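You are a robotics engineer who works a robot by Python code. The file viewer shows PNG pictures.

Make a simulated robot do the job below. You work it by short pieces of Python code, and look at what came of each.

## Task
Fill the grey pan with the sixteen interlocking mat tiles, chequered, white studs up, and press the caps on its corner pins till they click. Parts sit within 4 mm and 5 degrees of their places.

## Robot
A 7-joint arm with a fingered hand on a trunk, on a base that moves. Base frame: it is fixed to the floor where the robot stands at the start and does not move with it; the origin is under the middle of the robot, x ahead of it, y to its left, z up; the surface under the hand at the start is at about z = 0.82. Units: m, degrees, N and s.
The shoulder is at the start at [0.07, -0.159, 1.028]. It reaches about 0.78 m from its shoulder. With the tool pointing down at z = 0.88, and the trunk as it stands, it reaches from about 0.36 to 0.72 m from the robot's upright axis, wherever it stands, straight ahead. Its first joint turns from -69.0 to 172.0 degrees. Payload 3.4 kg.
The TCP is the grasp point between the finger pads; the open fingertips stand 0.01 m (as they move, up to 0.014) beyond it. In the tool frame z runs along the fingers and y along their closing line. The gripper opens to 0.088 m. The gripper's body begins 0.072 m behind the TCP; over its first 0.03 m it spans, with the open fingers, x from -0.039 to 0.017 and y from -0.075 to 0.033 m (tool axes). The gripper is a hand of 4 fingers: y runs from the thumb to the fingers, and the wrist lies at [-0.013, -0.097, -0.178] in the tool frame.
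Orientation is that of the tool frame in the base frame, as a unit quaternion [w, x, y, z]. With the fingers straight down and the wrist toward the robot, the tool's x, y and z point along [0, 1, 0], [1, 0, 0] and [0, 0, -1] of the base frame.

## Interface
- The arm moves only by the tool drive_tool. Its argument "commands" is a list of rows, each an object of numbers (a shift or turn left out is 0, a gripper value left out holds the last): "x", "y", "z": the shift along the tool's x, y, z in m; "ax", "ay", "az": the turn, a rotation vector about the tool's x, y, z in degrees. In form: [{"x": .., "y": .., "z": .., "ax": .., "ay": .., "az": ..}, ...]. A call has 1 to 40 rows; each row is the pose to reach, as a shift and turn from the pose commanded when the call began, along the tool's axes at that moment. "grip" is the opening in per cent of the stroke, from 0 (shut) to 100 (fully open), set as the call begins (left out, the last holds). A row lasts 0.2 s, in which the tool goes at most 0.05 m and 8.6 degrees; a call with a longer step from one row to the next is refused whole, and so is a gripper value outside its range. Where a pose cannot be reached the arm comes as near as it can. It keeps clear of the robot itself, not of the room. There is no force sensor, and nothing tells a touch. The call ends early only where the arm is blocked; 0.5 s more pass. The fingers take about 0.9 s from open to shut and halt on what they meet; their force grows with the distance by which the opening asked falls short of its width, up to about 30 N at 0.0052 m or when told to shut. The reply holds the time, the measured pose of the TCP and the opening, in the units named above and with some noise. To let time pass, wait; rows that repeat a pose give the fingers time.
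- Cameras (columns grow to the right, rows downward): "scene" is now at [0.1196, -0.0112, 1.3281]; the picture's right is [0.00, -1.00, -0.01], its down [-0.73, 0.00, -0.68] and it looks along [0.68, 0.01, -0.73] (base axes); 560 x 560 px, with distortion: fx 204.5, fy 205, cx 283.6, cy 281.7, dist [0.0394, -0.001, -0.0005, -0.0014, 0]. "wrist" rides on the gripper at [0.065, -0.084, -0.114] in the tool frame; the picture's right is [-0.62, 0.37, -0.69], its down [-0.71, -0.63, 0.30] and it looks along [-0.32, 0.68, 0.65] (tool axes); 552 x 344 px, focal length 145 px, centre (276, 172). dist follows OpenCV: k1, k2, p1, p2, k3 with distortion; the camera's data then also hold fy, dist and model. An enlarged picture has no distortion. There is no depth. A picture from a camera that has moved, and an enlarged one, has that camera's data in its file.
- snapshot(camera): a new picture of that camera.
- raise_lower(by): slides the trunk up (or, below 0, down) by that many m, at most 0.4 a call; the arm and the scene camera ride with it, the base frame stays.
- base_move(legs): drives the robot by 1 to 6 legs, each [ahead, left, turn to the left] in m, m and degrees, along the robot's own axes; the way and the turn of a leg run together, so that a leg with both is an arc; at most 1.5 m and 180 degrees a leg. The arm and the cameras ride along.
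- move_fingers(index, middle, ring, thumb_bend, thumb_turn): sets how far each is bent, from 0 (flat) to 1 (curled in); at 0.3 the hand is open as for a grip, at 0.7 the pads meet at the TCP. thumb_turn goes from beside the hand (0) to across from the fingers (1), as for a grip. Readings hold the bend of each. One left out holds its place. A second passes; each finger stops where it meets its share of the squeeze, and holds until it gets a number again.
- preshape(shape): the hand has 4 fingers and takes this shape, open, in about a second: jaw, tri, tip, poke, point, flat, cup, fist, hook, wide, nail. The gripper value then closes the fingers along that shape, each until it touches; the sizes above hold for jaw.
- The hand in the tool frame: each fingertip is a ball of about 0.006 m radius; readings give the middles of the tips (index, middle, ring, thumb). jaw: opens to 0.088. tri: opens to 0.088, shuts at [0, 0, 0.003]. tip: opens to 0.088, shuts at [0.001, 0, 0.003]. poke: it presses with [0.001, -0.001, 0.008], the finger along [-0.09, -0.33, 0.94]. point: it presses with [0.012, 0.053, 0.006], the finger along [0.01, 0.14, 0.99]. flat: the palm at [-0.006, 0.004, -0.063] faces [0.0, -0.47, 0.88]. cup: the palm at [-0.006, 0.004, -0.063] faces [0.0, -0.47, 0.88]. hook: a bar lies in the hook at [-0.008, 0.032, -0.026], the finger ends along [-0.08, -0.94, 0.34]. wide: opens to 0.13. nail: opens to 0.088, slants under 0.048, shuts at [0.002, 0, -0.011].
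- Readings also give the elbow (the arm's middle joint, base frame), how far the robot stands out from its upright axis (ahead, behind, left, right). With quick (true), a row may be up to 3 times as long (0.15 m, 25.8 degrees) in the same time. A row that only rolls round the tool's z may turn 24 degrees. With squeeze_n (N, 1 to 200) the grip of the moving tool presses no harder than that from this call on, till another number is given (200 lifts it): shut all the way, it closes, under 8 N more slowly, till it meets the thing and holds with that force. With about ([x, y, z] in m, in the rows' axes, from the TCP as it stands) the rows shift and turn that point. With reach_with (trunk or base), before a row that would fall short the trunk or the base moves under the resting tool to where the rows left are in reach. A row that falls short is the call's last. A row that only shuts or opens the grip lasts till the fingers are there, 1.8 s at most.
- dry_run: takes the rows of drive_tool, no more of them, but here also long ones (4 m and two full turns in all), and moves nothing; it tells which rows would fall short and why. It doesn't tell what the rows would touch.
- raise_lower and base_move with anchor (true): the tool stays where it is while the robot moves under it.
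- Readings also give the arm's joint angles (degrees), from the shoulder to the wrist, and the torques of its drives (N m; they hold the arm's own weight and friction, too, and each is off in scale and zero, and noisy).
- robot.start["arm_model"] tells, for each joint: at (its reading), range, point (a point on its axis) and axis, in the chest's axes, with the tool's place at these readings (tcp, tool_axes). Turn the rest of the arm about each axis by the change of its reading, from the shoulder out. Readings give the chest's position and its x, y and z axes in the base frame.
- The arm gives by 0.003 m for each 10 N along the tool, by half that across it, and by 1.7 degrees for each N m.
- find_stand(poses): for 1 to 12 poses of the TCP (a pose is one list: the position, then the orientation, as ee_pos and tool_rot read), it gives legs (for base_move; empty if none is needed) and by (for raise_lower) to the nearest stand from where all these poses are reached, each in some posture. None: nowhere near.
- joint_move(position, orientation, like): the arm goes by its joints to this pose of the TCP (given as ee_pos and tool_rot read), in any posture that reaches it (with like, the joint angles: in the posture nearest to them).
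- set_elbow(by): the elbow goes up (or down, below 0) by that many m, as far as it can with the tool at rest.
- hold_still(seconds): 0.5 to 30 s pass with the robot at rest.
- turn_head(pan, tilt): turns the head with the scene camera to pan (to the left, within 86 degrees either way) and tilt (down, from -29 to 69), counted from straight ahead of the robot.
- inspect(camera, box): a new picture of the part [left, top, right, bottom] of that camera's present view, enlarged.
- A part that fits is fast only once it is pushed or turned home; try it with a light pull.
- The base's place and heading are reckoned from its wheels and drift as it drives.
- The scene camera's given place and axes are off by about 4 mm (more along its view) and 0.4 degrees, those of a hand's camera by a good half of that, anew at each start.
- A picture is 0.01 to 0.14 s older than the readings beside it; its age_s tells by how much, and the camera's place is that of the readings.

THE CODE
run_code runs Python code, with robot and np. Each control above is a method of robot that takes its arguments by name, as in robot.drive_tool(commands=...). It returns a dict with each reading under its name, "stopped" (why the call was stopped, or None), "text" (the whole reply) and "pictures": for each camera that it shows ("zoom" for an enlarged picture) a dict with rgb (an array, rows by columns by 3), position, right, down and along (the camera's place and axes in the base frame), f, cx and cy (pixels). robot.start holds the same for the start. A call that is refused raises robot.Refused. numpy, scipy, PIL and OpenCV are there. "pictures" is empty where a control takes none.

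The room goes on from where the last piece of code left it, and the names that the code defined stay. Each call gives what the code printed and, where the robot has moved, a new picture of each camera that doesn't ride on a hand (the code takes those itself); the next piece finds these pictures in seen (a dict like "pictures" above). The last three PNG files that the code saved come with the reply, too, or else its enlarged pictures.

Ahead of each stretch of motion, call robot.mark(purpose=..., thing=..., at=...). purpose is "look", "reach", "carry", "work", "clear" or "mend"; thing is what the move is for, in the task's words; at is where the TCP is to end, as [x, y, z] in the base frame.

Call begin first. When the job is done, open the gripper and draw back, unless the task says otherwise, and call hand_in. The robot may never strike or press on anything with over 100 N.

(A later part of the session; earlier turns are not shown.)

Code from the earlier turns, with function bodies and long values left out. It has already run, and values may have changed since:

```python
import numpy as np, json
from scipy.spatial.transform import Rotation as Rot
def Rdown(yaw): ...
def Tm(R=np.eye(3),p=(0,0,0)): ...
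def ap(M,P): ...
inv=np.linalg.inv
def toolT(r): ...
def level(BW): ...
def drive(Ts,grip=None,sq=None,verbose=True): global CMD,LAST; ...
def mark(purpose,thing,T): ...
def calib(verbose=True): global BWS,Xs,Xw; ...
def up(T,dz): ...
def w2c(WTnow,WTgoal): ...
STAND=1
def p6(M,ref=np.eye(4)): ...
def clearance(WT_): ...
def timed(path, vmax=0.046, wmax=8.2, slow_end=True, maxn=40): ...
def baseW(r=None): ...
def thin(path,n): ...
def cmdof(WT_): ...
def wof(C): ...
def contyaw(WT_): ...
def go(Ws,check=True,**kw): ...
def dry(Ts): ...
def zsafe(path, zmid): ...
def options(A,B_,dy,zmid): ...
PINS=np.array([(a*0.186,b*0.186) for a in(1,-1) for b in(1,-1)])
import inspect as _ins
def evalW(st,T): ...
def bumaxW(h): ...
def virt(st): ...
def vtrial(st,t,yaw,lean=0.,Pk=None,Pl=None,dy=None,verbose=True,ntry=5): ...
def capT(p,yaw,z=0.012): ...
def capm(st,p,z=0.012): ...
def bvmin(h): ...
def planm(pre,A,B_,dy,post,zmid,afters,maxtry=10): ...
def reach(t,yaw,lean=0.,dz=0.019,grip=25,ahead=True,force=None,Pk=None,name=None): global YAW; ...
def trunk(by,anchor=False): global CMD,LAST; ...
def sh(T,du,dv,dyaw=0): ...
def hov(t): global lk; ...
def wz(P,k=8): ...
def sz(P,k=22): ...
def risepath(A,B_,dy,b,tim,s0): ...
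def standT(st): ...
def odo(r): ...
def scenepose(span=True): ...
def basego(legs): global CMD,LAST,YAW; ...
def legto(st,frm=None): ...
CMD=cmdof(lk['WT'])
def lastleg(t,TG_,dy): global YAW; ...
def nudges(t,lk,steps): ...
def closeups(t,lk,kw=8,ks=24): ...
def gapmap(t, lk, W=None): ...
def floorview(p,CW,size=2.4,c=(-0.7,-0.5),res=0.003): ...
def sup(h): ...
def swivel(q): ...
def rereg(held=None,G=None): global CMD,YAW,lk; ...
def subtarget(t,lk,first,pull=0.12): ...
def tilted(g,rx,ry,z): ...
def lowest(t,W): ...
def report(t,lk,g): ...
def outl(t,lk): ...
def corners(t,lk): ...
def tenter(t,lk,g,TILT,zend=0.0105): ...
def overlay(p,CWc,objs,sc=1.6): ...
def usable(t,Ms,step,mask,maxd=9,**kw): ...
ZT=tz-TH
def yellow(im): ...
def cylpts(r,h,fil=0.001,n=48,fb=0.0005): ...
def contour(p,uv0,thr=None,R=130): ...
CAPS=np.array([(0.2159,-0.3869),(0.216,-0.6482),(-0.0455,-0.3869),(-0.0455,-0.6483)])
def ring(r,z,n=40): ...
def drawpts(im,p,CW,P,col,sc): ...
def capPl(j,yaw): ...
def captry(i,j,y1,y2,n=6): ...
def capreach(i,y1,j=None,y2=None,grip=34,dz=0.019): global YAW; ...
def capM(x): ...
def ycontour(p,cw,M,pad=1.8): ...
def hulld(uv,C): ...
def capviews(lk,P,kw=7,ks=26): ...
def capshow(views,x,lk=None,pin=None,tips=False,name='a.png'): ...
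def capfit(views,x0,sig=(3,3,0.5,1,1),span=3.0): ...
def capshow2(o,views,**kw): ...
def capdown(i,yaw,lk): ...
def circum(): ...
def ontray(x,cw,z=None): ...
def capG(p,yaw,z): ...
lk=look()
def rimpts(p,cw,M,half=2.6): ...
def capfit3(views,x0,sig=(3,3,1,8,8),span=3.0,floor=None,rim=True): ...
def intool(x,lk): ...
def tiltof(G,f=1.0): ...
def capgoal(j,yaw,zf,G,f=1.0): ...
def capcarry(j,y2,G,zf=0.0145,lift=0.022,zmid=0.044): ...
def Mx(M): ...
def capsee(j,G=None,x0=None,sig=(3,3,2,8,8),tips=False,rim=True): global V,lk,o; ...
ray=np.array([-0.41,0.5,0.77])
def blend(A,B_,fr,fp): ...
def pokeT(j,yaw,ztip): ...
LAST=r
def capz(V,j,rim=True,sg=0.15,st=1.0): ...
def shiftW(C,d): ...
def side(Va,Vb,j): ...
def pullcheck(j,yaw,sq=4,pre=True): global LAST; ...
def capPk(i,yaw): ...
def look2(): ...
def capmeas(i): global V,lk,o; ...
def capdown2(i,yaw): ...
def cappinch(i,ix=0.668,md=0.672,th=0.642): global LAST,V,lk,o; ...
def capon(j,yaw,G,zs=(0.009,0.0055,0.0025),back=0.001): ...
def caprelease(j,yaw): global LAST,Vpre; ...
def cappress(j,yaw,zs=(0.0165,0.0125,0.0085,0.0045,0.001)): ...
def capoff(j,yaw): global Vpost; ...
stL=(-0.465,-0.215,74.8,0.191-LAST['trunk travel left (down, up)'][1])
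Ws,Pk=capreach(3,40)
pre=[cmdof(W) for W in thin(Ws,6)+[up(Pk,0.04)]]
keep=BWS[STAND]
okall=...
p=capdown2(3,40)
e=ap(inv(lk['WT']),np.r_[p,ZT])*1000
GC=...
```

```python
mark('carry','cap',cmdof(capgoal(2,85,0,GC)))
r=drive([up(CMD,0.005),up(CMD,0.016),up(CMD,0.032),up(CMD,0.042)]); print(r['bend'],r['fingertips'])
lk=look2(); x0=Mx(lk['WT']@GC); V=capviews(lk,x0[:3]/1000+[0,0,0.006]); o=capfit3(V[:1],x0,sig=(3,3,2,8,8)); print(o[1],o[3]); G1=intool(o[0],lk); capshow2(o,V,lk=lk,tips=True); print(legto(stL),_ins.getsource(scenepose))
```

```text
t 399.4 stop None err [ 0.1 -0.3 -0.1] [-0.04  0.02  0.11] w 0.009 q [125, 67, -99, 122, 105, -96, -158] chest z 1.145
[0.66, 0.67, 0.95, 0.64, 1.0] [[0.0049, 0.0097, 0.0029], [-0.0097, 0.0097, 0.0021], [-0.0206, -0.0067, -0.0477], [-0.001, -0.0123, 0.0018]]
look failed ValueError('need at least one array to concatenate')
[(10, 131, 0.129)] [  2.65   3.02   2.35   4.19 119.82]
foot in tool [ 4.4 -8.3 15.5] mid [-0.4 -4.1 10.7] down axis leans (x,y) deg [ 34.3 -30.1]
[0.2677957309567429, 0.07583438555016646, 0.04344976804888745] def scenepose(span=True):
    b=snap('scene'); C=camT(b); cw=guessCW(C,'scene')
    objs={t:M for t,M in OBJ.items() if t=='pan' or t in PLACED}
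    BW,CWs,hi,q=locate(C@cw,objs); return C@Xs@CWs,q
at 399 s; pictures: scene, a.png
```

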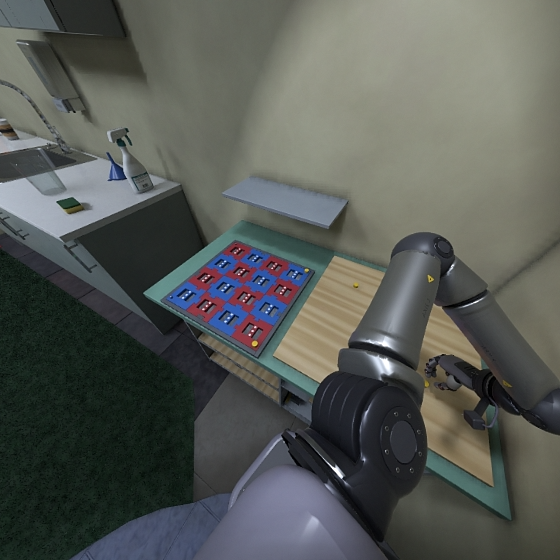

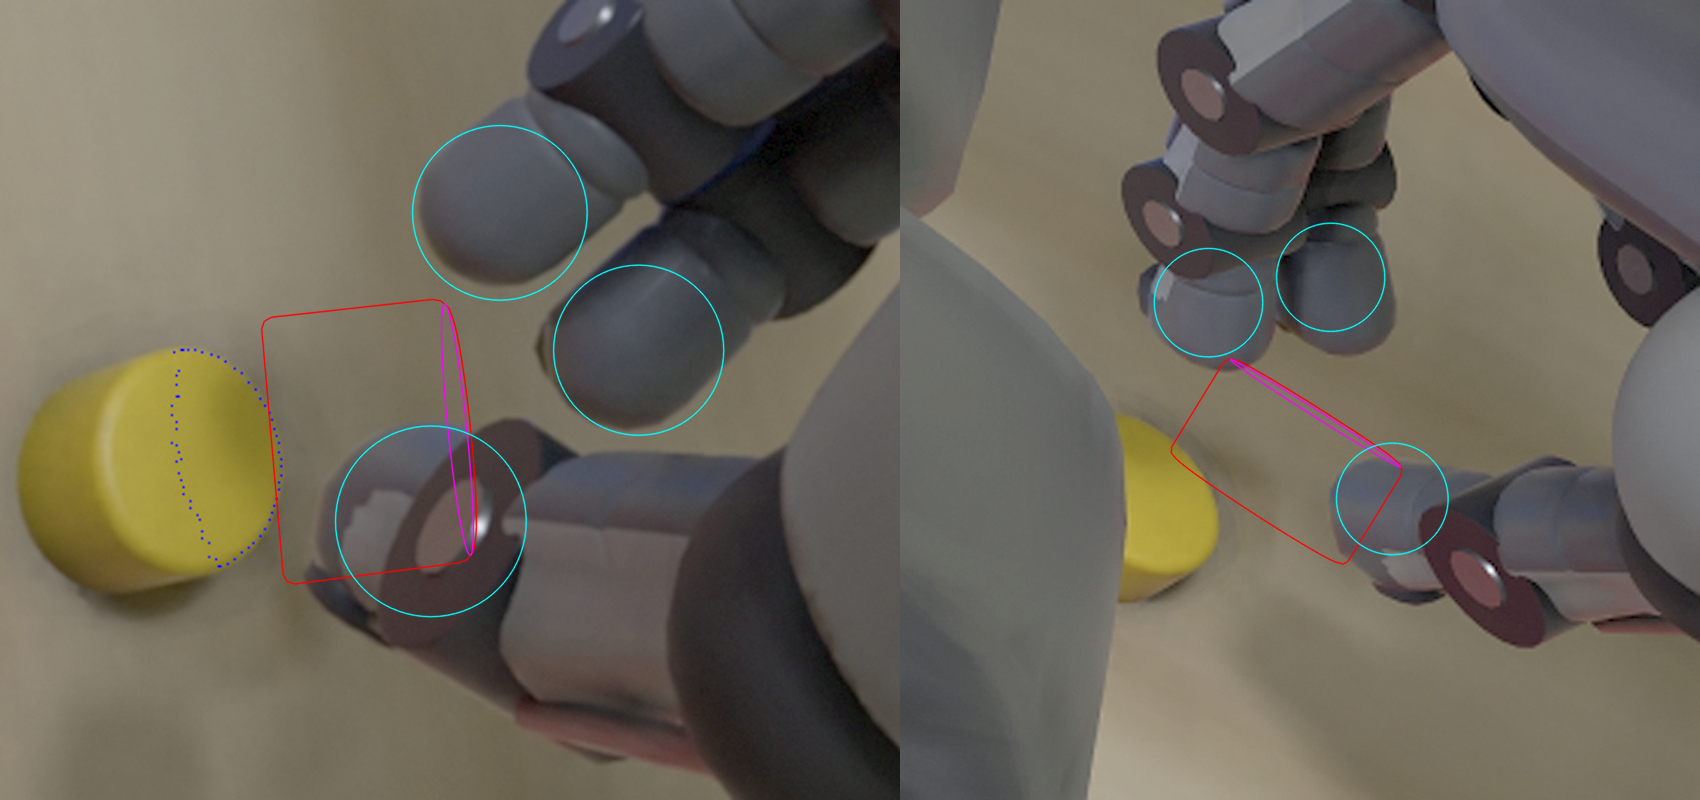

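```python
p=capmeas(3); print(np.round(o[0],2))
V=capviews(lk,np.r_[p,ZT+0.006]); o=capfit(V[:1],np.r_[p*1000,ZT*1000,0,0],sig=(5,5,3,0.3,0.3),span=2); print(np.round(o[0],2),o[1],o[3],np.round(ap(inv(lk['WT']),o[0][:3]/1000)*1000,1)); capshow2(o,V,lk=lk,tips=True)
print('TCP over tray by kinematics',(lk['WT'][2,3]-ZT)*1000)
```

```text
look failed ValueError('need at least one array to concatenate')
0 d [ 2.2 -0.1] scale 0.9949 [(163, 191, 0.071)] in tool [-2.8  2.2 54.3]
1 d [ 0.7 -0.6] scale 1.0 [(101, 191, 0.081)] in tool [-2.3  0.7 54.3]
WT-cmd [ 1.04  2.44 -0.27  0.11  0.1  -0.16]
[-4.2220e+01 -6.4758e+02 -6.1400e+00 -2.5000e-01  1.0000e-02]
[-4.195e+01 -6.476e+02 -6.410e+00 -1.000e-01  8.000e-02] [(162, 191, 0.066)] [0.18 0.04 0.26 0.25 0.31] [-3.4  2.9 55.4]
TCP over tray by kinematics 54.350792365016886
at 399 s; pictures: a.png
```

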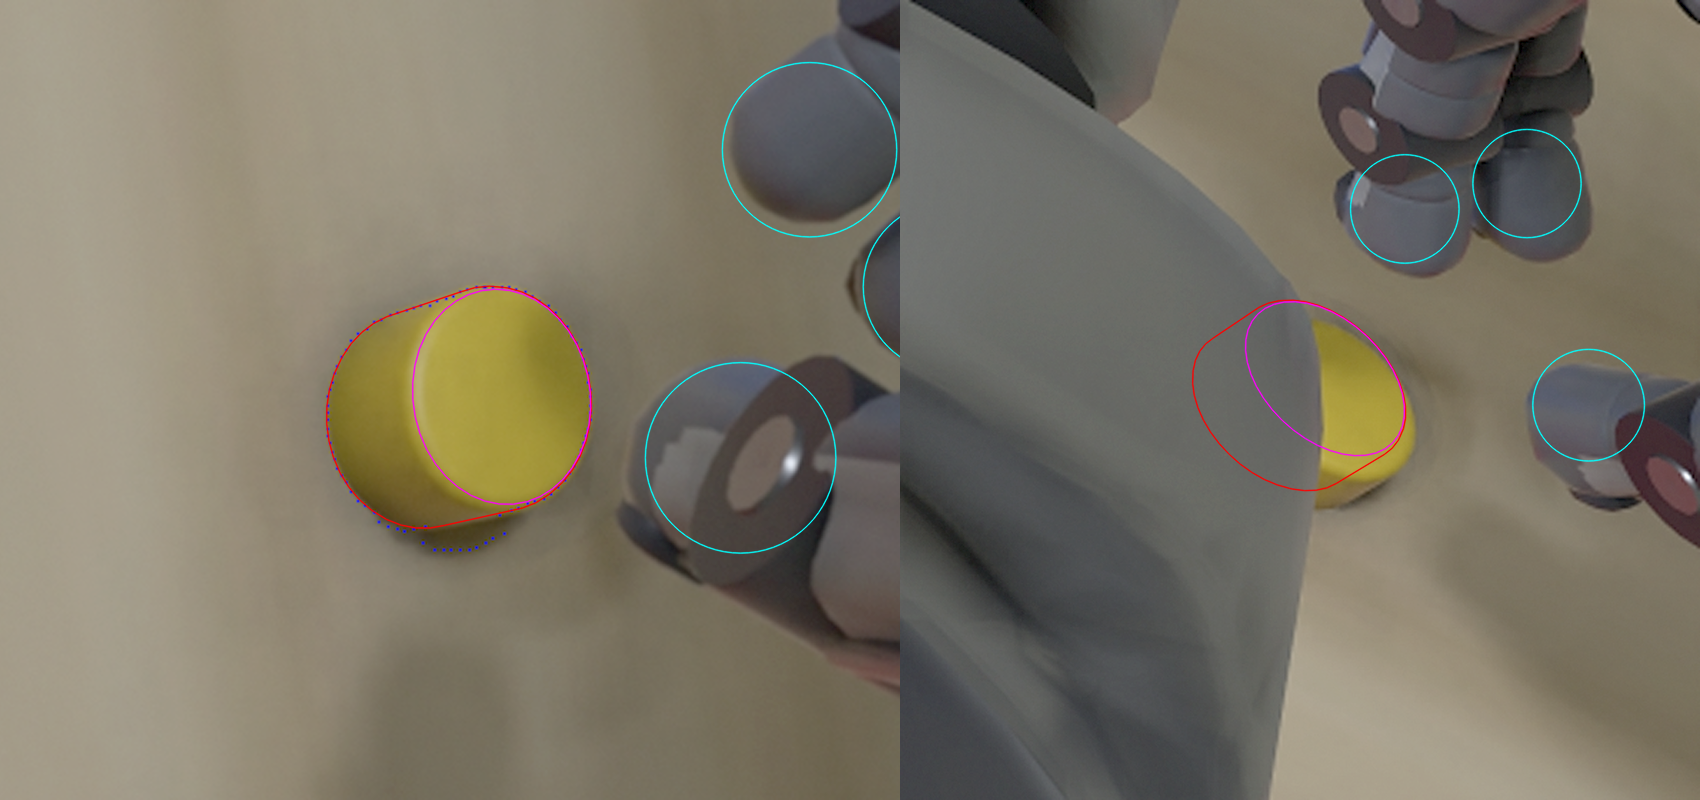

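```python
CAPS[3]=o[0][:2]/1000; zc=o[0][2]/1000
Pk=capG(CAPS[3],40,zc+0.0124); T=w2c(lk['WT'],Pk); T[:3,3]-=np.array([-0.0002,0.0013,0.0018]); print(p6(T,CMD))
mark('mend','cap',T)
Ts=[blend(CMD,T,0.3,[0.4,0.4,0.15]),blend(CMD,T,0.7,[0.9,0.9,0.5]),blend(CMD,T,1,[1,1,0.85]),T]; d=dry(Ts); assert d.startswith('every'),d
r=drive(Ts,grip=32,sq=25); print(r['fingertips'],r['chest axes'][2])
def capdepth(i):
    global lk,V,o
    lk=look2(); V=capviews(lk,np.r_[CAPS[i],ZT+0.006]); o=capfit3(V[:1],np.r_[CAPS[i]*1000,ZT*1000,0,0],sig=(5,5,3,0.3,0.3),span=3); e=ap(inv(lk['WT']),o[0][:3]/1000)*1000
    print(np.round(o[0],2),o[1],o[3],'in tool',np.round(e,1),'kin height',round((lk['WT'][2,3]-ZT)*1000,1)); capshow2(o,V,lk=lk,tips=True); return e
e=capdepth(3)
```

```text
[  3.21  -0.95 -44.86  -0.19  -0.31   0.41]
t 400.7 stop None err [1.  0.  1.4] [ 0.04 -0.26  0.11] w 0.028 q [128, 72, -93, 118, 109, -90, -161] chest z 1.145
[[0.0067, 0.021, 0.0027], [-0.007, 0.0202, 0.0029], [-0.0206, -0.0067, -0.0477], [0.0002, -0.021, 0.002]] [-0.0134, 0.0045, 0.9999]
look failed ValueError('need at least one array to concatenate')
[-4.2900e+01 -6.4839e+02 -5.5900e+00 -8.5000e-01  4.5000e-01] [(199, 247, 0.102), ('rim', 18, -0.05, 0.23)] [0.2  0.05 0.21 0.4  0.41] in tool [-0.4 -0.3 10.6] kin height 10.3
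at 401 s; pictures: scene, a.png
```

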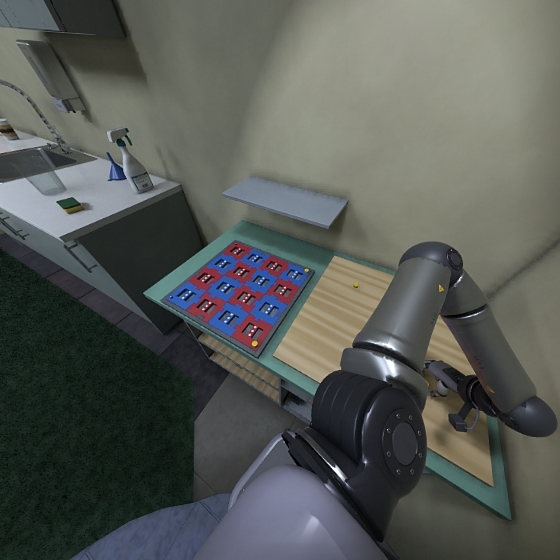

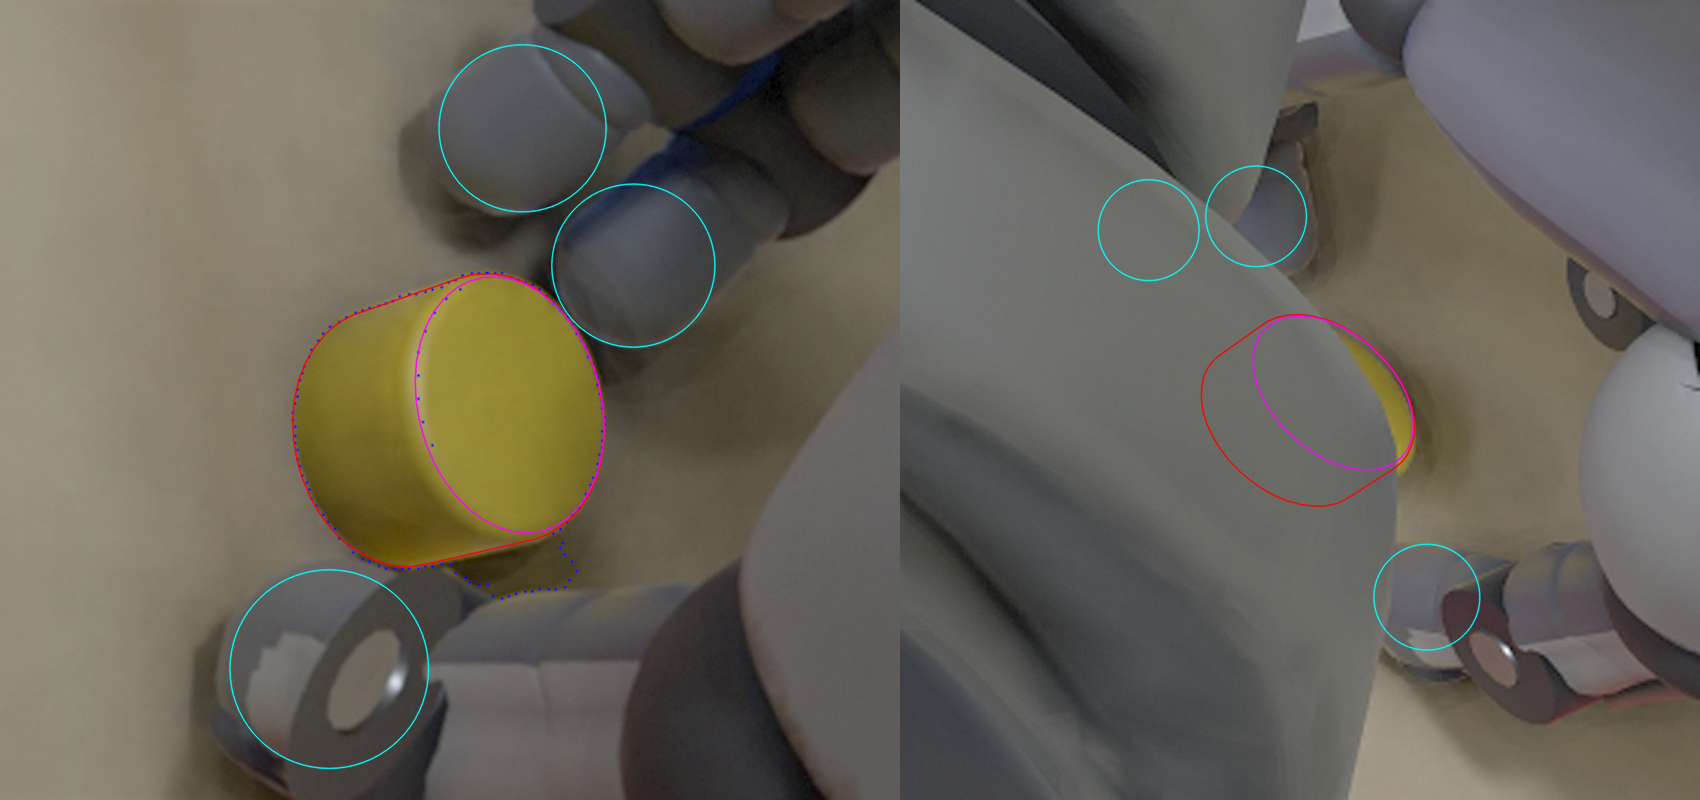

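```python
GC=cappinch(3,0.672,0.678,0.648)
if np.hypot(GC[0,3]+0.0015,GC[1,3])<0.004 and GC[2,3]<0.0132:
    mark('carry','cap',cmdof(capgoal(2,85,0,GC)))
    r=drive([up(CMD,0.005),up(CMD,0.016),up(CMD,0.034),up(CMD,0.045)]); print(r['bend'],r['fingertips'])
    lk=look2(); x0=Mx(lk['WT']@GC); V=capviews(lk,x0[:3]/1000+[0,0,0.006]); o=capfit3(V[:1],x0,sig=(3,3,2,8,8)); print(o[1],o[3]); G1=intool(o[0],lk); capshow2(o,V,lk=lk,tips=True)
```

```text
[0.66, 0.66, 0.95, 0.67, 1.0] [[0.0045, 0.0096, 0.0027], [-0.009, 0.0105, 0.0034], [-0.0206, -0.0067, -0.0477], [-0.0004, -0.0124, 0.0034]] (array([-2.9, -0.3]), np.float64(12.4))
look failed ValueError('need at least one array to concatenate')
[-4.270e+01 -6.493e+02 -4.500e+00 -6.000e-01 -2.300e+00] [(139, 220, 0.058), ('rim', 17, -0.02, 0.1)] [0.29 0.07 0.28 0.43 0.5 ]
foot in tool [-1.4 -0.4  9.8] mid [-1.2 -0.6  1.8] down axis leans (x,y) deg [-1.7  1.5]
t 403.4 stop None err [ 1.   0.2 -0.6] [ 0.04 -0.26  0.21] w 0.0089 q [125, 67, -98, 121, 106, -96, -158] chest z 1.145
[0.64, 0.64, 0.95, 0.67, 1.0] [[0.0043, 0.0119, 0.0036], [-0.0086, 0.0132, 0.0029], [-0.0206, -0.0067, -0.0477], [-0.0009, -0.0111, 0.0037]]
look failed ValueError('need at least one array to concatenate')
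[(138, 228, 0.073), ('rim', 17, 0.04, 0.18)] [0.33 0.07 0.32 0.45 0.6 ]
foot in tool [-2.8  2.7 11.1] mid [-2.5  2.6  3.1] down axis leans (x,y) deg [-2.6  0.3]
at 403 s; pictures: scene, a.png
```

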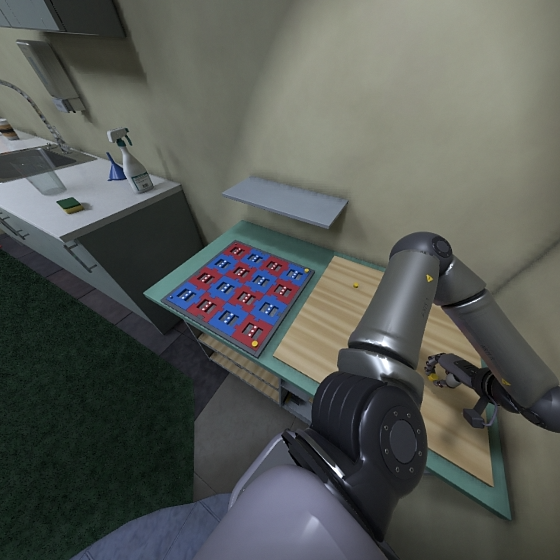

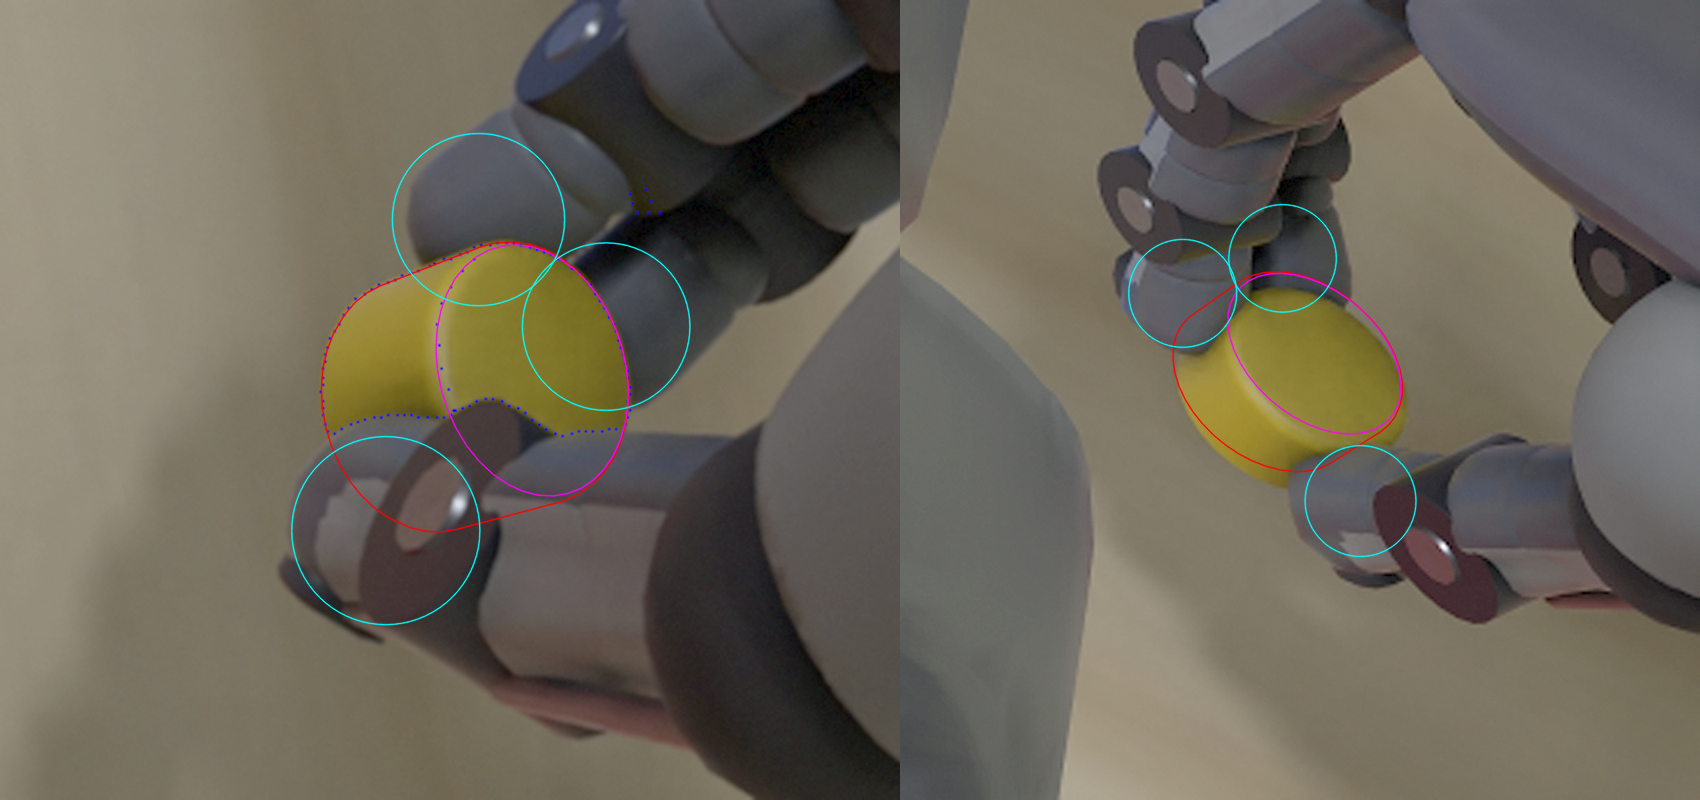

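```python
print('elbow',np.round(ap(inv(BWS[STAND]),np.array(LAST['elbow'])),3))
r=basego([legto(stL)]); print(r['fingertips'])
BWn,q=scenepose(); print('stand moved by',p6(inv(BWS[STAND])@BWn),q); BWS[STAND]=level(BWn); BWS[STAND][2,3]=0.83795
lk=look2(); print('base',np.round(baseW(),3),'read-cmd',p6(toolT(LAST),CMD),'WT-cmd',p6(lk['WT'],wof(CMD)),np.round(wof(CMD)[:3,3],3),contyaw(wof(CMD)))
x0=Mx(lk['WT']@G1); V=capviews(lk,x0[:3]/1000+[0,0,0.006]); o=capfit3(V[:1],x0,sig=(3,3,2,8,8)); print(o[1],o[3]); G1=intool(o[0],lk); capshow2(o,V,lk=lk,tips=True)
```

```text
elbow [-0.01  -0.477  0.353]
t 406.0 None [0.274, -0.0427, 68.3] [-0.462 -0.215 74.557] err [ 0.4 -2.2 -0.5] [0.25, 0.25, 0.263, 0.49]
[[0.0043, 0.0119, 0.0036], [-0.0086, 0.0132, 0.0029], [-0.0206, -0.0067, -0.0477], [-0.0009, -0.0111, 0.0037]]
stand moved by [-0.58 -0.6  -0.96 -0.08  0.01  0.06] ((1891, 0.19, 0.9), (9144, 0.19, 0.93))
{'w': (643, 0.3, 0.96), 's': (814, 0.12, 0.97)} kin [-0.58 -0.64 -1.06 -0.03 -0.19 -0.11]
base [-0.461 -0.214 74.497] read-cmd [ 0.35 -2.2  -0.51 -0.09 -0.06  0.09] WT-cmd [-1.27  0.54 -0.98 -0.04 -0.1  -0.08] [-0.044 -0.372  0.049] 39.902008167003444
[(132, 208, 0.088), ('rim', 11, 0.0, 0.26)] [0.33 0.08 0.32 0.46 0.57]
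foot in tool [-3.2  3.3 11.7] mid [-2.8  3.1  3.7] down axis leans (x,y) deg [-3.3  1.4]
at 406 s; pictures: scene, a.png
```

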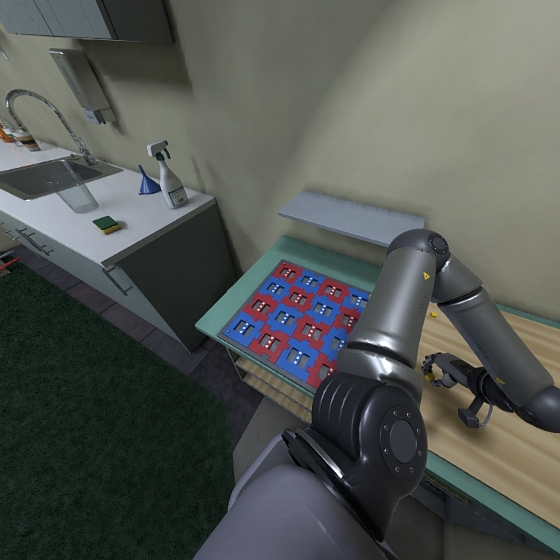

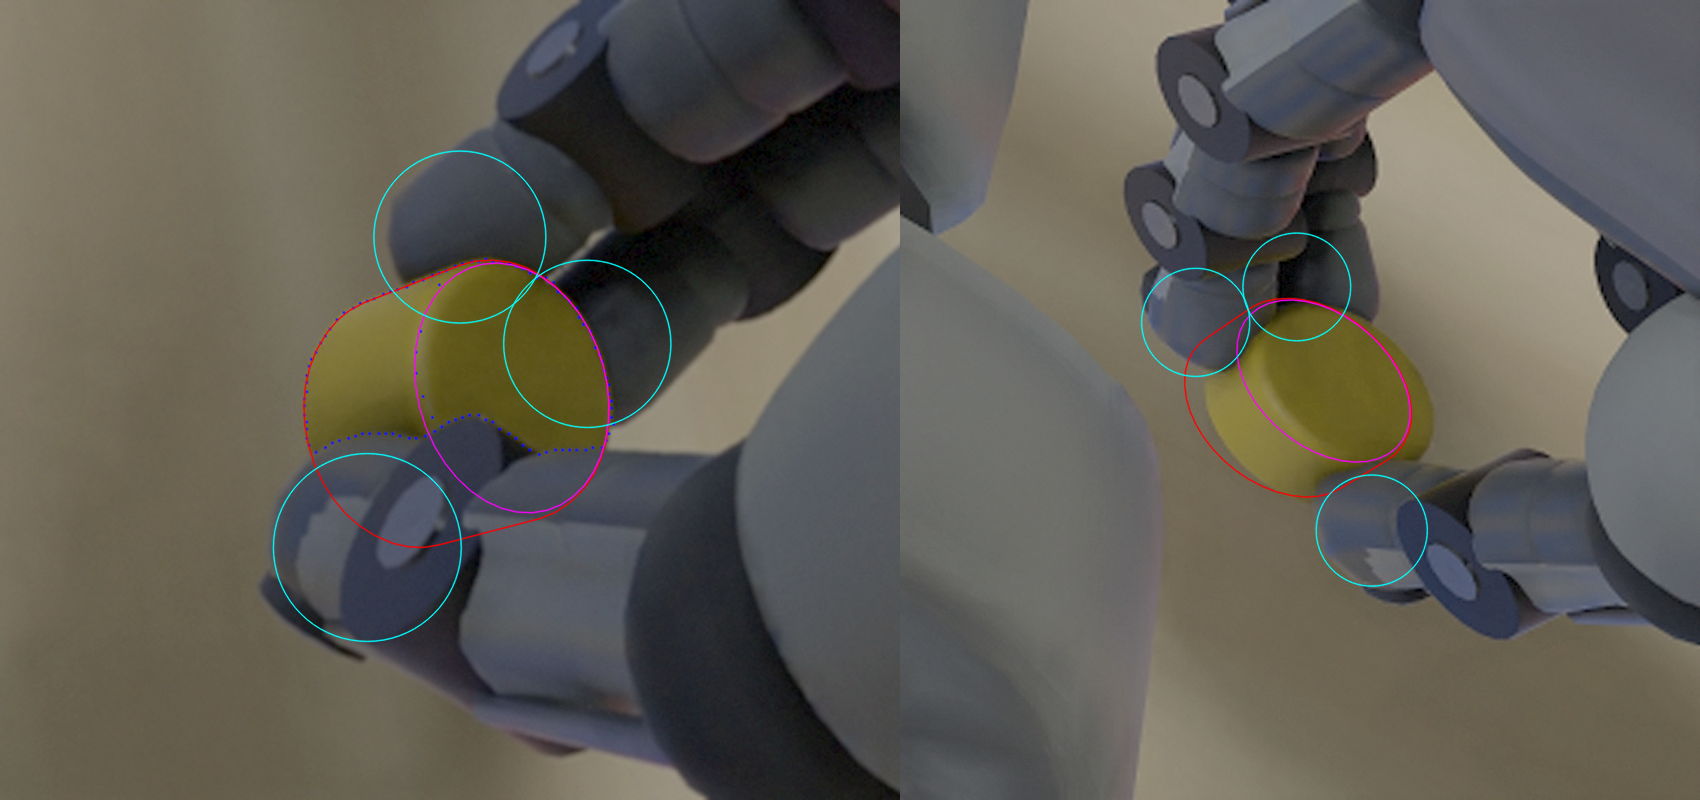

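```python
def capcarry(j,y2,G,zf=0.0145,lift=0.022,zmid=0.044):
    W0_=wof(CMD); A=up(W0_,lift); Hv=capgoal(j,y2,zf,G); B0=Tm(Rdown(y2),Hv[:3,3]+[0,0,0.011]); Rt=Rot.from_matrix(tiltof(G)).as_rotvec(); pre=[up(W0_,0.006),A] if lift else []; last=None
    for cost,b,tim,p in options(A,B0,y2-contyaw(W0_),zmid)[:10]:
        mid=timed(zsafe(p,zmid)); mid=[Tm(T[:3,:3]@Rot.from_rotvec(Rt*(k+1)/len(mid)).as_matrix(),T[:3,3]) for k,T in enumerate(mid)]
        Ws=pre+mid+[Hv]; last=dry([cmdof(W) for W in Ws+[up(Hv,-0.012),up(Hv,-0.024)]])
        if last.startswith('every row'): print('bulge',b,tim,'rows',len(Ws),np.round(np.min([clearance(T) for T in Ws],0),3)); return Ws
    raise RuntimeError(last)
Gs=G1.copy(); Gs[:3,3]-=0.0012*ray
Ws=capcarry(2,85,Gs,zf=0.0140,lift=0,zmid=0.048)
for W in Ws: print(np.round(W[:3,3],3),round(contyaw(W),1),end='; ')
mark('carry','cap',cmdof(capgoal(2,85,0,Gs)))
r=go(Ws); YAW=85; print(r['bend'],r['fingertips'])
G1=capsee(2,Gs)
```

```text
bulge 0.1 0 rows 16 [0.185 0.351 0.364]
[-0.037 -0.348  0.049] 41.6; [-0.025 -0.305  0.048] 44.8; [-0.015 -0.261  0.048] 48.0; [-0.007 -0.217  0.048] 51.3; [-0.004 -0.172  0.048] 54.7; [-0.005 -0.127  0.048] 58.2; [-0.012 -0.082  0.048] 61.7; [-0.025 -0.039  0.048] 65.2; [-0.044  0.002  0.048] 68.7; [-0.067  0.04   0.048] 72.0; [-0.093  0.077  0.048] 75.2; [-0.122  0.112  0.048] 78.4; [-0.152  0.145  0.043] 81.4; [-0.176  0.171  0.037] 83.8; [-0.188  0.184  0.036] 85.0; [-0.188  0.184  0.025] 85.0; t 410.3 stop None err [-0.5 -1.4 -1.5] [-0.04  0.01 -0.06] w 0.0083 q [130, -11, -15, 121, 134, -36, -136] chest z 1.1452
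[0.64, 0.64, 0.95, 0.68, 1.0] [[0.0043, 0.0119, 0.0036], [-0.0086, 0.0132, 0.0029], [-0.0206, -0.0067, -0.0477], [-0.0009, -0.0111, 0.0037]]
{'w': (829, 0.23, 0.91), 's': (1735, 0.12, 0.99)} kin [-0.27 -0.99  1.92  0.16 -0.05  0.07]
off pin [-0.56  0.42] foot z 12.83 tilt [-1.4  2.4] [(129, 203, 0.083), ('rim', 15, 0.0, 0.12)] [0.19 0.29 0.35 0.62 0.37]
foot in tool [-3.1  2.8 10.8] mid [-3.   2.8  2.8] down axis leans (x,y) deg [-1.2 -0.2]
at 410 s; pictures: scene, a.png
```

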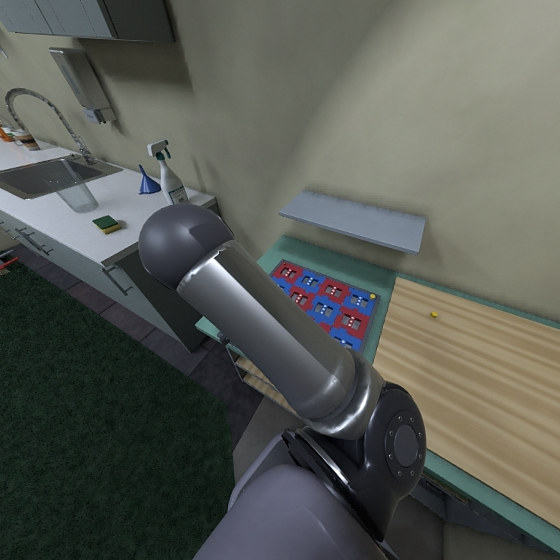

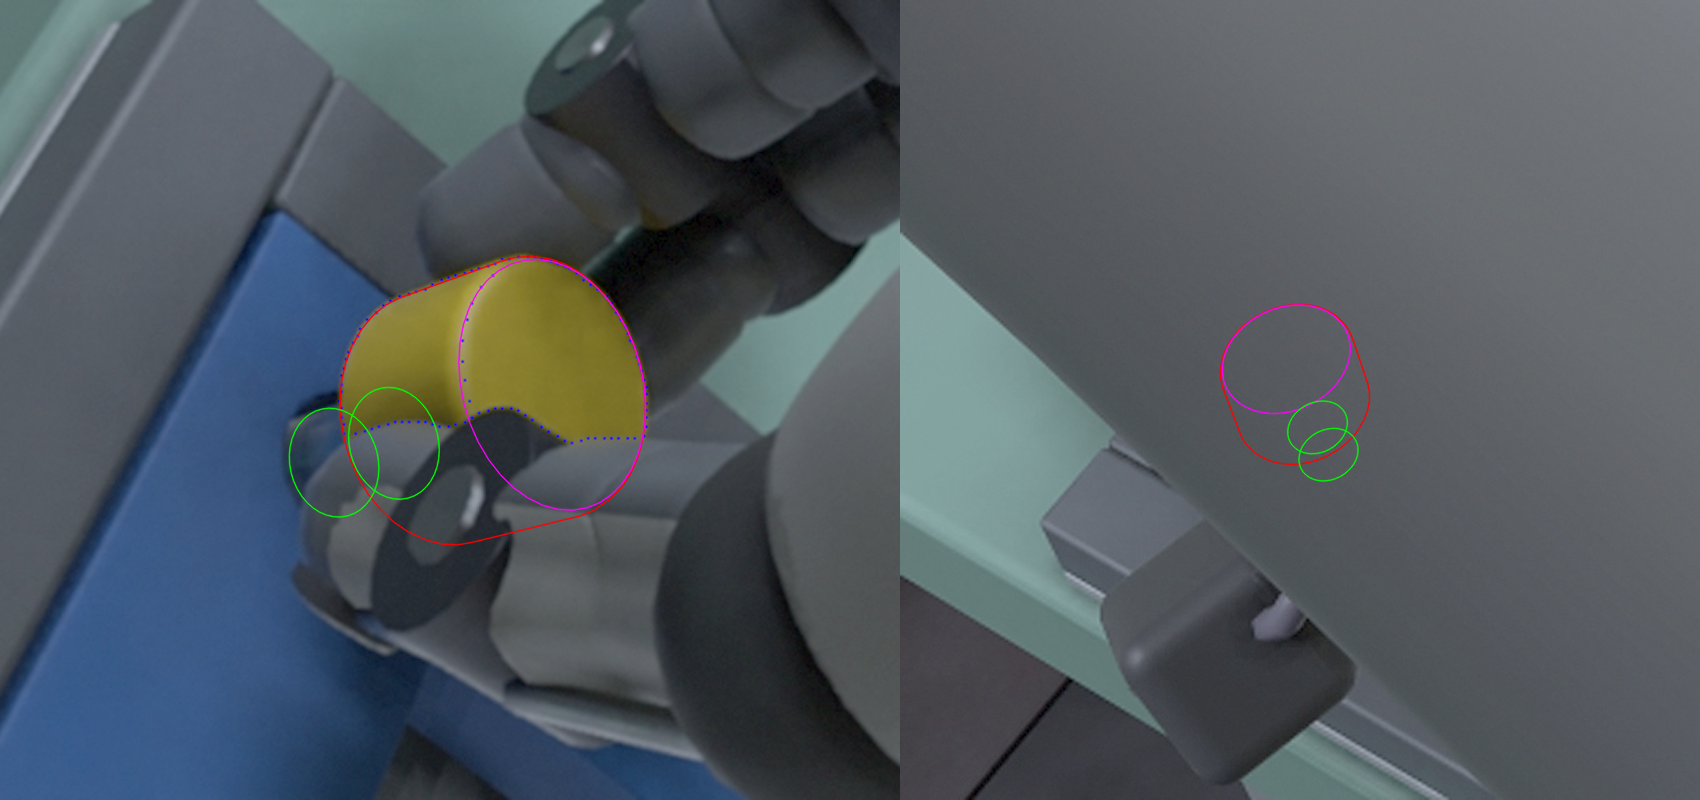

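```python
def capon(j,yaw,G,zs=(0.012,0.009,0.006,0.003),back=0.0006):
    G=G.copy(); G[:3,3]-=back*ray
    Wg=[capgoal(j,yaw,z,G) for z in zs]; print('clear',np.round(np.min([clearance(W) for W in Wg],0),3)); assert min(clearance(W)[0] for W in Wg)>0.012
    Ts=[w2c(lk['WT'],W) for W in Wg]
    if np.linalg.norm(p6(Ts[0],CMD)[3:])>4 or np.linalg.norm(p6(Ts[0],CMD)[:2])>2: Ts=[blend(CMD,Ts[0],0.6,[0.6,0.6,0.3])]+Ts
    d=dry(Ts); assert d.startswith('every'),d
    c0=LAST['chest axes'][2]; tq0=np.array(LAST['joint torques'])
    r=drive(Ts); print(r['bend'],r['fingertips'],c0,r['chest axes'][2],np.round(np.array(r['joint torques'])-tq0,2))
    return capsee(j,G)
G2=capon(2,85,G1)
```

```text
clear [0.343 0.54  0.872]
t 411.5 stop None err [-1.7 -0.8  0.7] [-0.03 -0.12 -0.21] w 0.0083 q [129, -12, -14, 122, 142, -37, -144] chest z 1.1457
[0.64, 0.64, 0.95, 0.67, 1.0] [[0.0043, 0.0119, 0.0036], [-0.0086, 0.0132, 0.0029], [-0.0206, -0.0067, -0.0477], [-0.0009, -0.0111, 0.0037]] [-0.0096, -0.0045, 0.9999] [-0.0096, -0.0045, 0.9999] [-0.1  -0.79 -0.27  0.22  0.26 -0.33 -0.06]
{'w': (826, 0.26, 0.89), 's': (1889, 0.11, 0.98)} kin [-0.6  -1.34  0.83  0.05  0.05 -0.04]
off pin [0.05 0.54] foot z 2.88 tilt [-1. -0.] [(128, 203, 0.075), ('rim', 15, -0.01, 0.11)] [0.21 0.3  0.34 0.61 0.37]
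foot in tool [-3.2  2.7 10.7] mid [-3.1  2.9  2.7] down axis leans (x,y) deg [-1.1 -1.2]
at 412 s; pictures: scene, a.png
```

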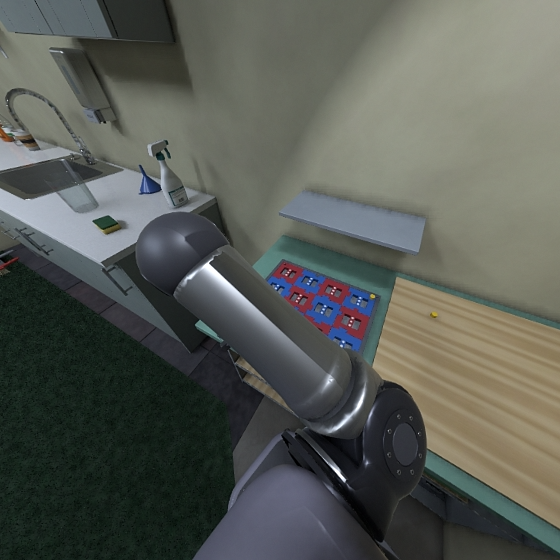

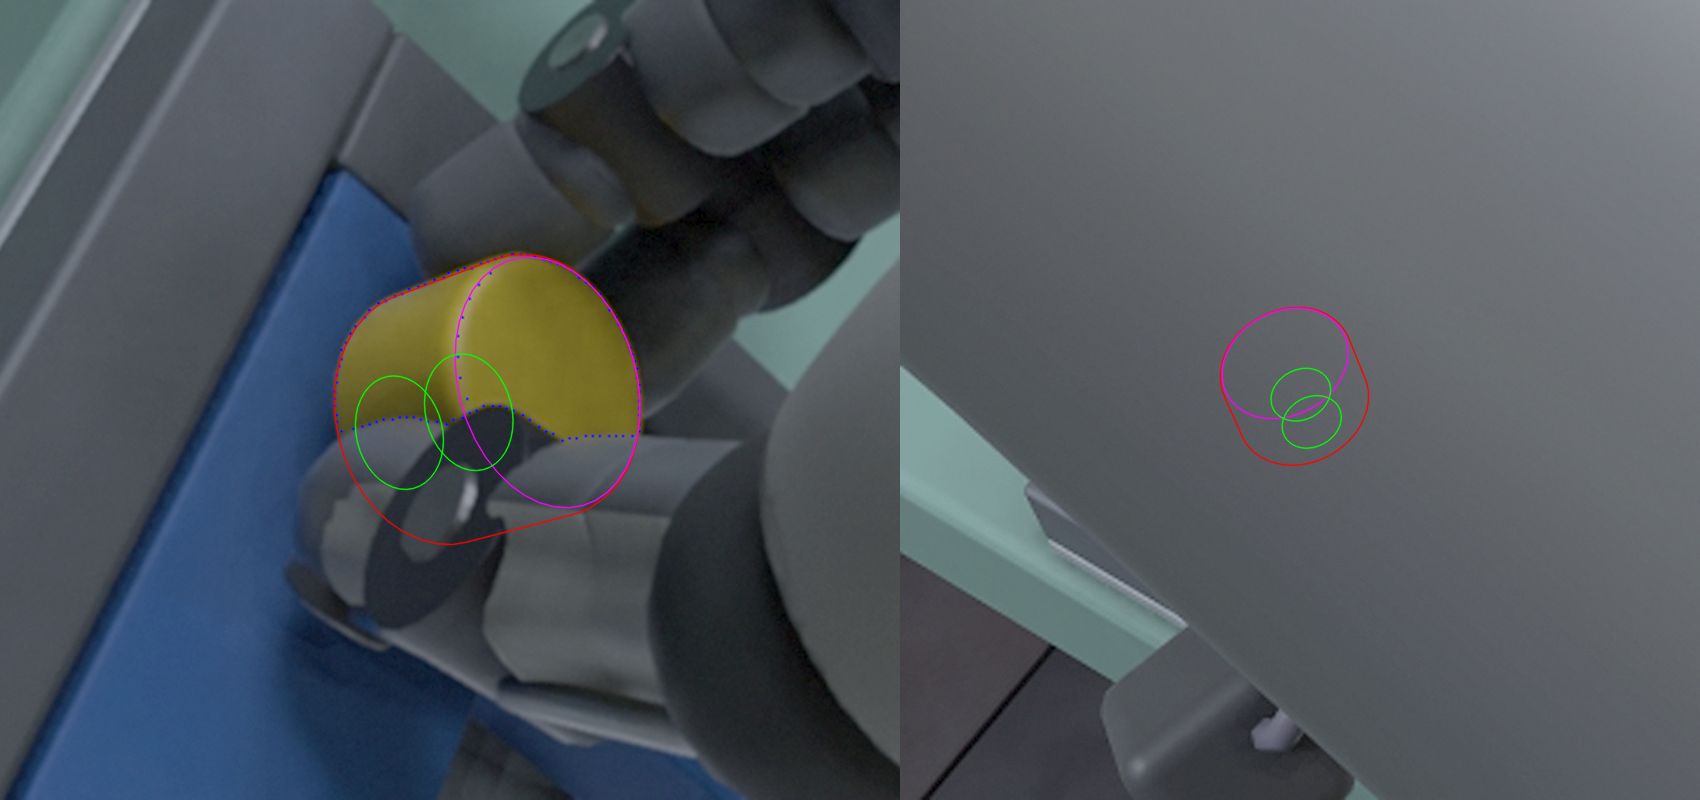

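```python
caprelease(2,85)
x=o[0]
if np.linalg.norm(x[:2]-PINS[2]*1000)<1.5 and x[2]<3.5 and np.abs(x[3:]).max()<6: cappress(2,85)
```

```text
[ 5.52  1.95 16.53 -0.42 -0.95 -0.06] [0.34  0.536 0.875]
t 412.9 stop None err [-0.9 -0.1  0.2] [-0.24 -0.02 -0.15] w 0.028 q [132, -12, -14, 122, 140, -35, -143] chest z 1.1457
[0.002, 0.0006, 0.0034]
{'w': (916, 0.21, 0.91), 's': (1627, 0.12, 0.98)} kin [-0.33 -1.33  1.18  0.13 -0.06 -0.01]
off pin [ 0.03 -0.59] foot z 1.16 tilt [-0.5  0.4] [(139, 214, 0.067), ('rim', 16, 0.03, 0.08)] [0.12 0.18 0.24 0.56 0.36]
foot in tool [ 2.3 -1.8 28.8] mid [ 2.3 -1.7 20.8] down axis leans (x,y) deg [ 0.2 -0.8]
off [ 0.1  -0.46] z 1.02 tilt [-0.2  0.4] | on axis z 0.67 side 0.38 [(139, 214, 0.068), ('rim', 16, 0.02, 0.09)]
t 416.2 stop None err [-1.7  2.   8.8] [-0.71 -0.1  -0.16] w 0.0 q [129, -13, -15, 120, 142, -36, -143] chest z 1.1456
[0.72, 0.93, 0.95, 1.0, 1.0] [0.0029, -0.004, 0.0006] [-0.0096, -0.0045, 0.9999] [-0.0117, -0.0064, 0.9999] [-10.68   0.69   1.64   4.03  -0.78   1.85  -0.36]
{'w': (871, 0.22, 0.9), 's': (1112, 0.11, 0.98)} kin [ 0.64 -0.68  0.54  0.17 -0.07 -0.01]
off pin [-0.09 -0.93] foot z 0.16 tilt [-1.2 -1. ] [(112, 240, 0.088), ('rim', 24, 0.01, 0.08)] [0.14 0.19 0.3  0.49 0.39]
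foot in tool [ 1.6 -4.3 19.2] mid [ 1.7 -4.1 11.2] down axis leans (x,y) deg [-0.9 -1.8]
tip [-0.2  2.5 11.4] ball [-1.4 -0.7 18.8]
off [ 0.06 -0.68] z -0.18 tilt [-0.9 -0.8] | on axis z -0.72 side 0.5 [(113, 240, 0.092), ('rim', 24, -0.0, 0.09)]
at 416 s; pictures: scene, a.png
```

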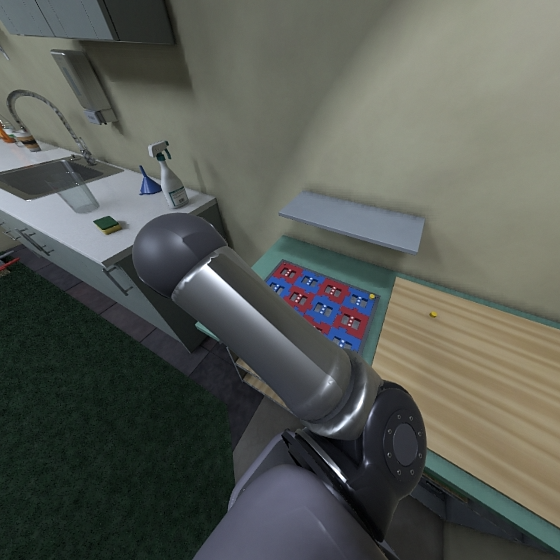

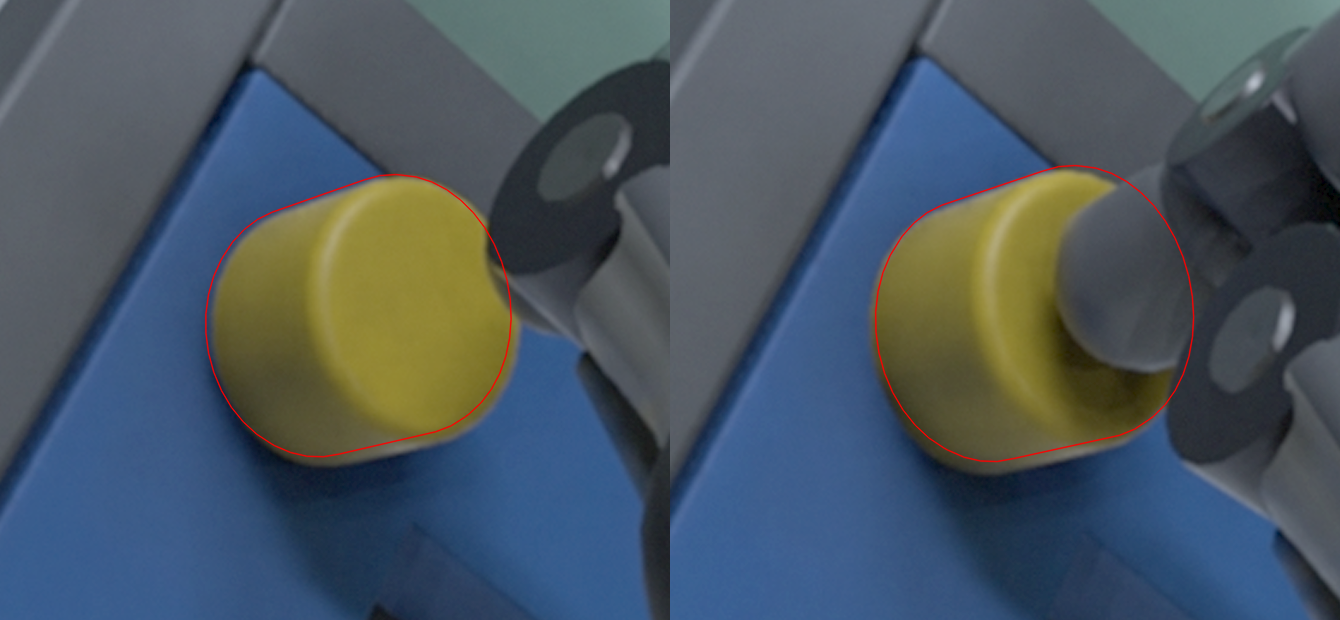

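```python
o=capoff(2,85)
if o[0][2]<0.6: pullcheck(2,85,sq=5)
```

```text
t 417.2 stop None err [-1.  -1.6 -0.4] [-0.02 -0.17 -0.16] w 0.0 q [132, -12, -14, 122, 140, -34, -143] chest z 1.146
{'w': (909, 0.21, 0.9), 's': (1048, 0.12, 0.98)} kin [ 0.01 -1.44 -0.23  0.19 -0.02  0.05]
off pin [-0.21 -0.43] foot z 0.08 tilt [-0.7  0.3] [(163, 215, 0.068), ('rim', 15, 0.04, 0.05)] [0.13 0.18 0.24 0.57 0.35]
foot in tool [ 1.6 -1.6 28.9] mid [ 1.5 -1.6 20.9] down axis leans (x,y) deg [ 0.5 -0.5]
off [-0.05 -0.2 ] z -0.21 tilt [-0.3  0.2] | on axis z -0.44 side 0.1 [(163, 215, 0.07), ('rim', 15, 0.02, 0.06)]
t 419.4 stop None err [-1.7  0.6  0.5] [-0.01  0.09 -0.16] w 0.0306 q [128, -12, -14, 121, 142, -36, -144] chest z 1.146
[[0.0071, 0.0198, 0.0035], [-0.0079, 0.0212, 0.0031], [-0.0209, -0.0062, -0.0473], [0.0, -0.0231, 0.0022]]
t 420.9 stop None err [-1.7  0.6  0.5] [-0.01  0.09 -0.16] w 0.0135 q [128, -12, -14, 121, 142, -36, -144] chest z 1.146
[[0.0076, 0.0087, 0.003], [-0.0078, 0.0102, 0.0028], [-0.0206, -0.0057, -0.0478], [-0.0004, -0.0154, 0.0027]] [-0.0097, -0.0044, 0.9999]
t 421.9 stop None err [-0.6 -0.1  0.5] [-0.01  0.09 -0.16] w 0.0131 q [129, -12, -14, 121, 142, -36, -144] chest z 1.1461
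[[0.0076, 0.0087, 0.003], [-0.0078, 0.0102, 0.0028], [-0.0206, -0.0052, -0.0524], [0.0004, -0.0151, 0.0019]] [-0.0098, -0.0043, 0.9999] rose 3.0 [ 0.53  0.97 -0.21 -0.43 -0.01  0.19  0.  ]
{'w': (940, 0.25, 0.9), 's': (1194, 0.12, 0.98)} kin [ 0.12 -0.46  1.08  0.12 -0.11  0.01]
off pin [ 0.13 -0.02] foot z -0.58 tilt [-0.   0.5] [(108, 211, 0.113), ('rim', 15, 0.09, 0.14)] [0.17 0.22 0.28 0.69 0.42]
foot in tool [-0.4 -0.6 17.7] mid [-0.4 -0.6  9.7] down axis leans (x,y) deg [ 0.2 -0.1]
off [ 0.1  -0.05] z -0.54 tilt [-0.   0.5] | on axis z -0.49 side 0.11 [(107, 211, 0.111), ('rim', 15, 0.08, 0.12)]
at 422 s; pictures: scene, a.png
```

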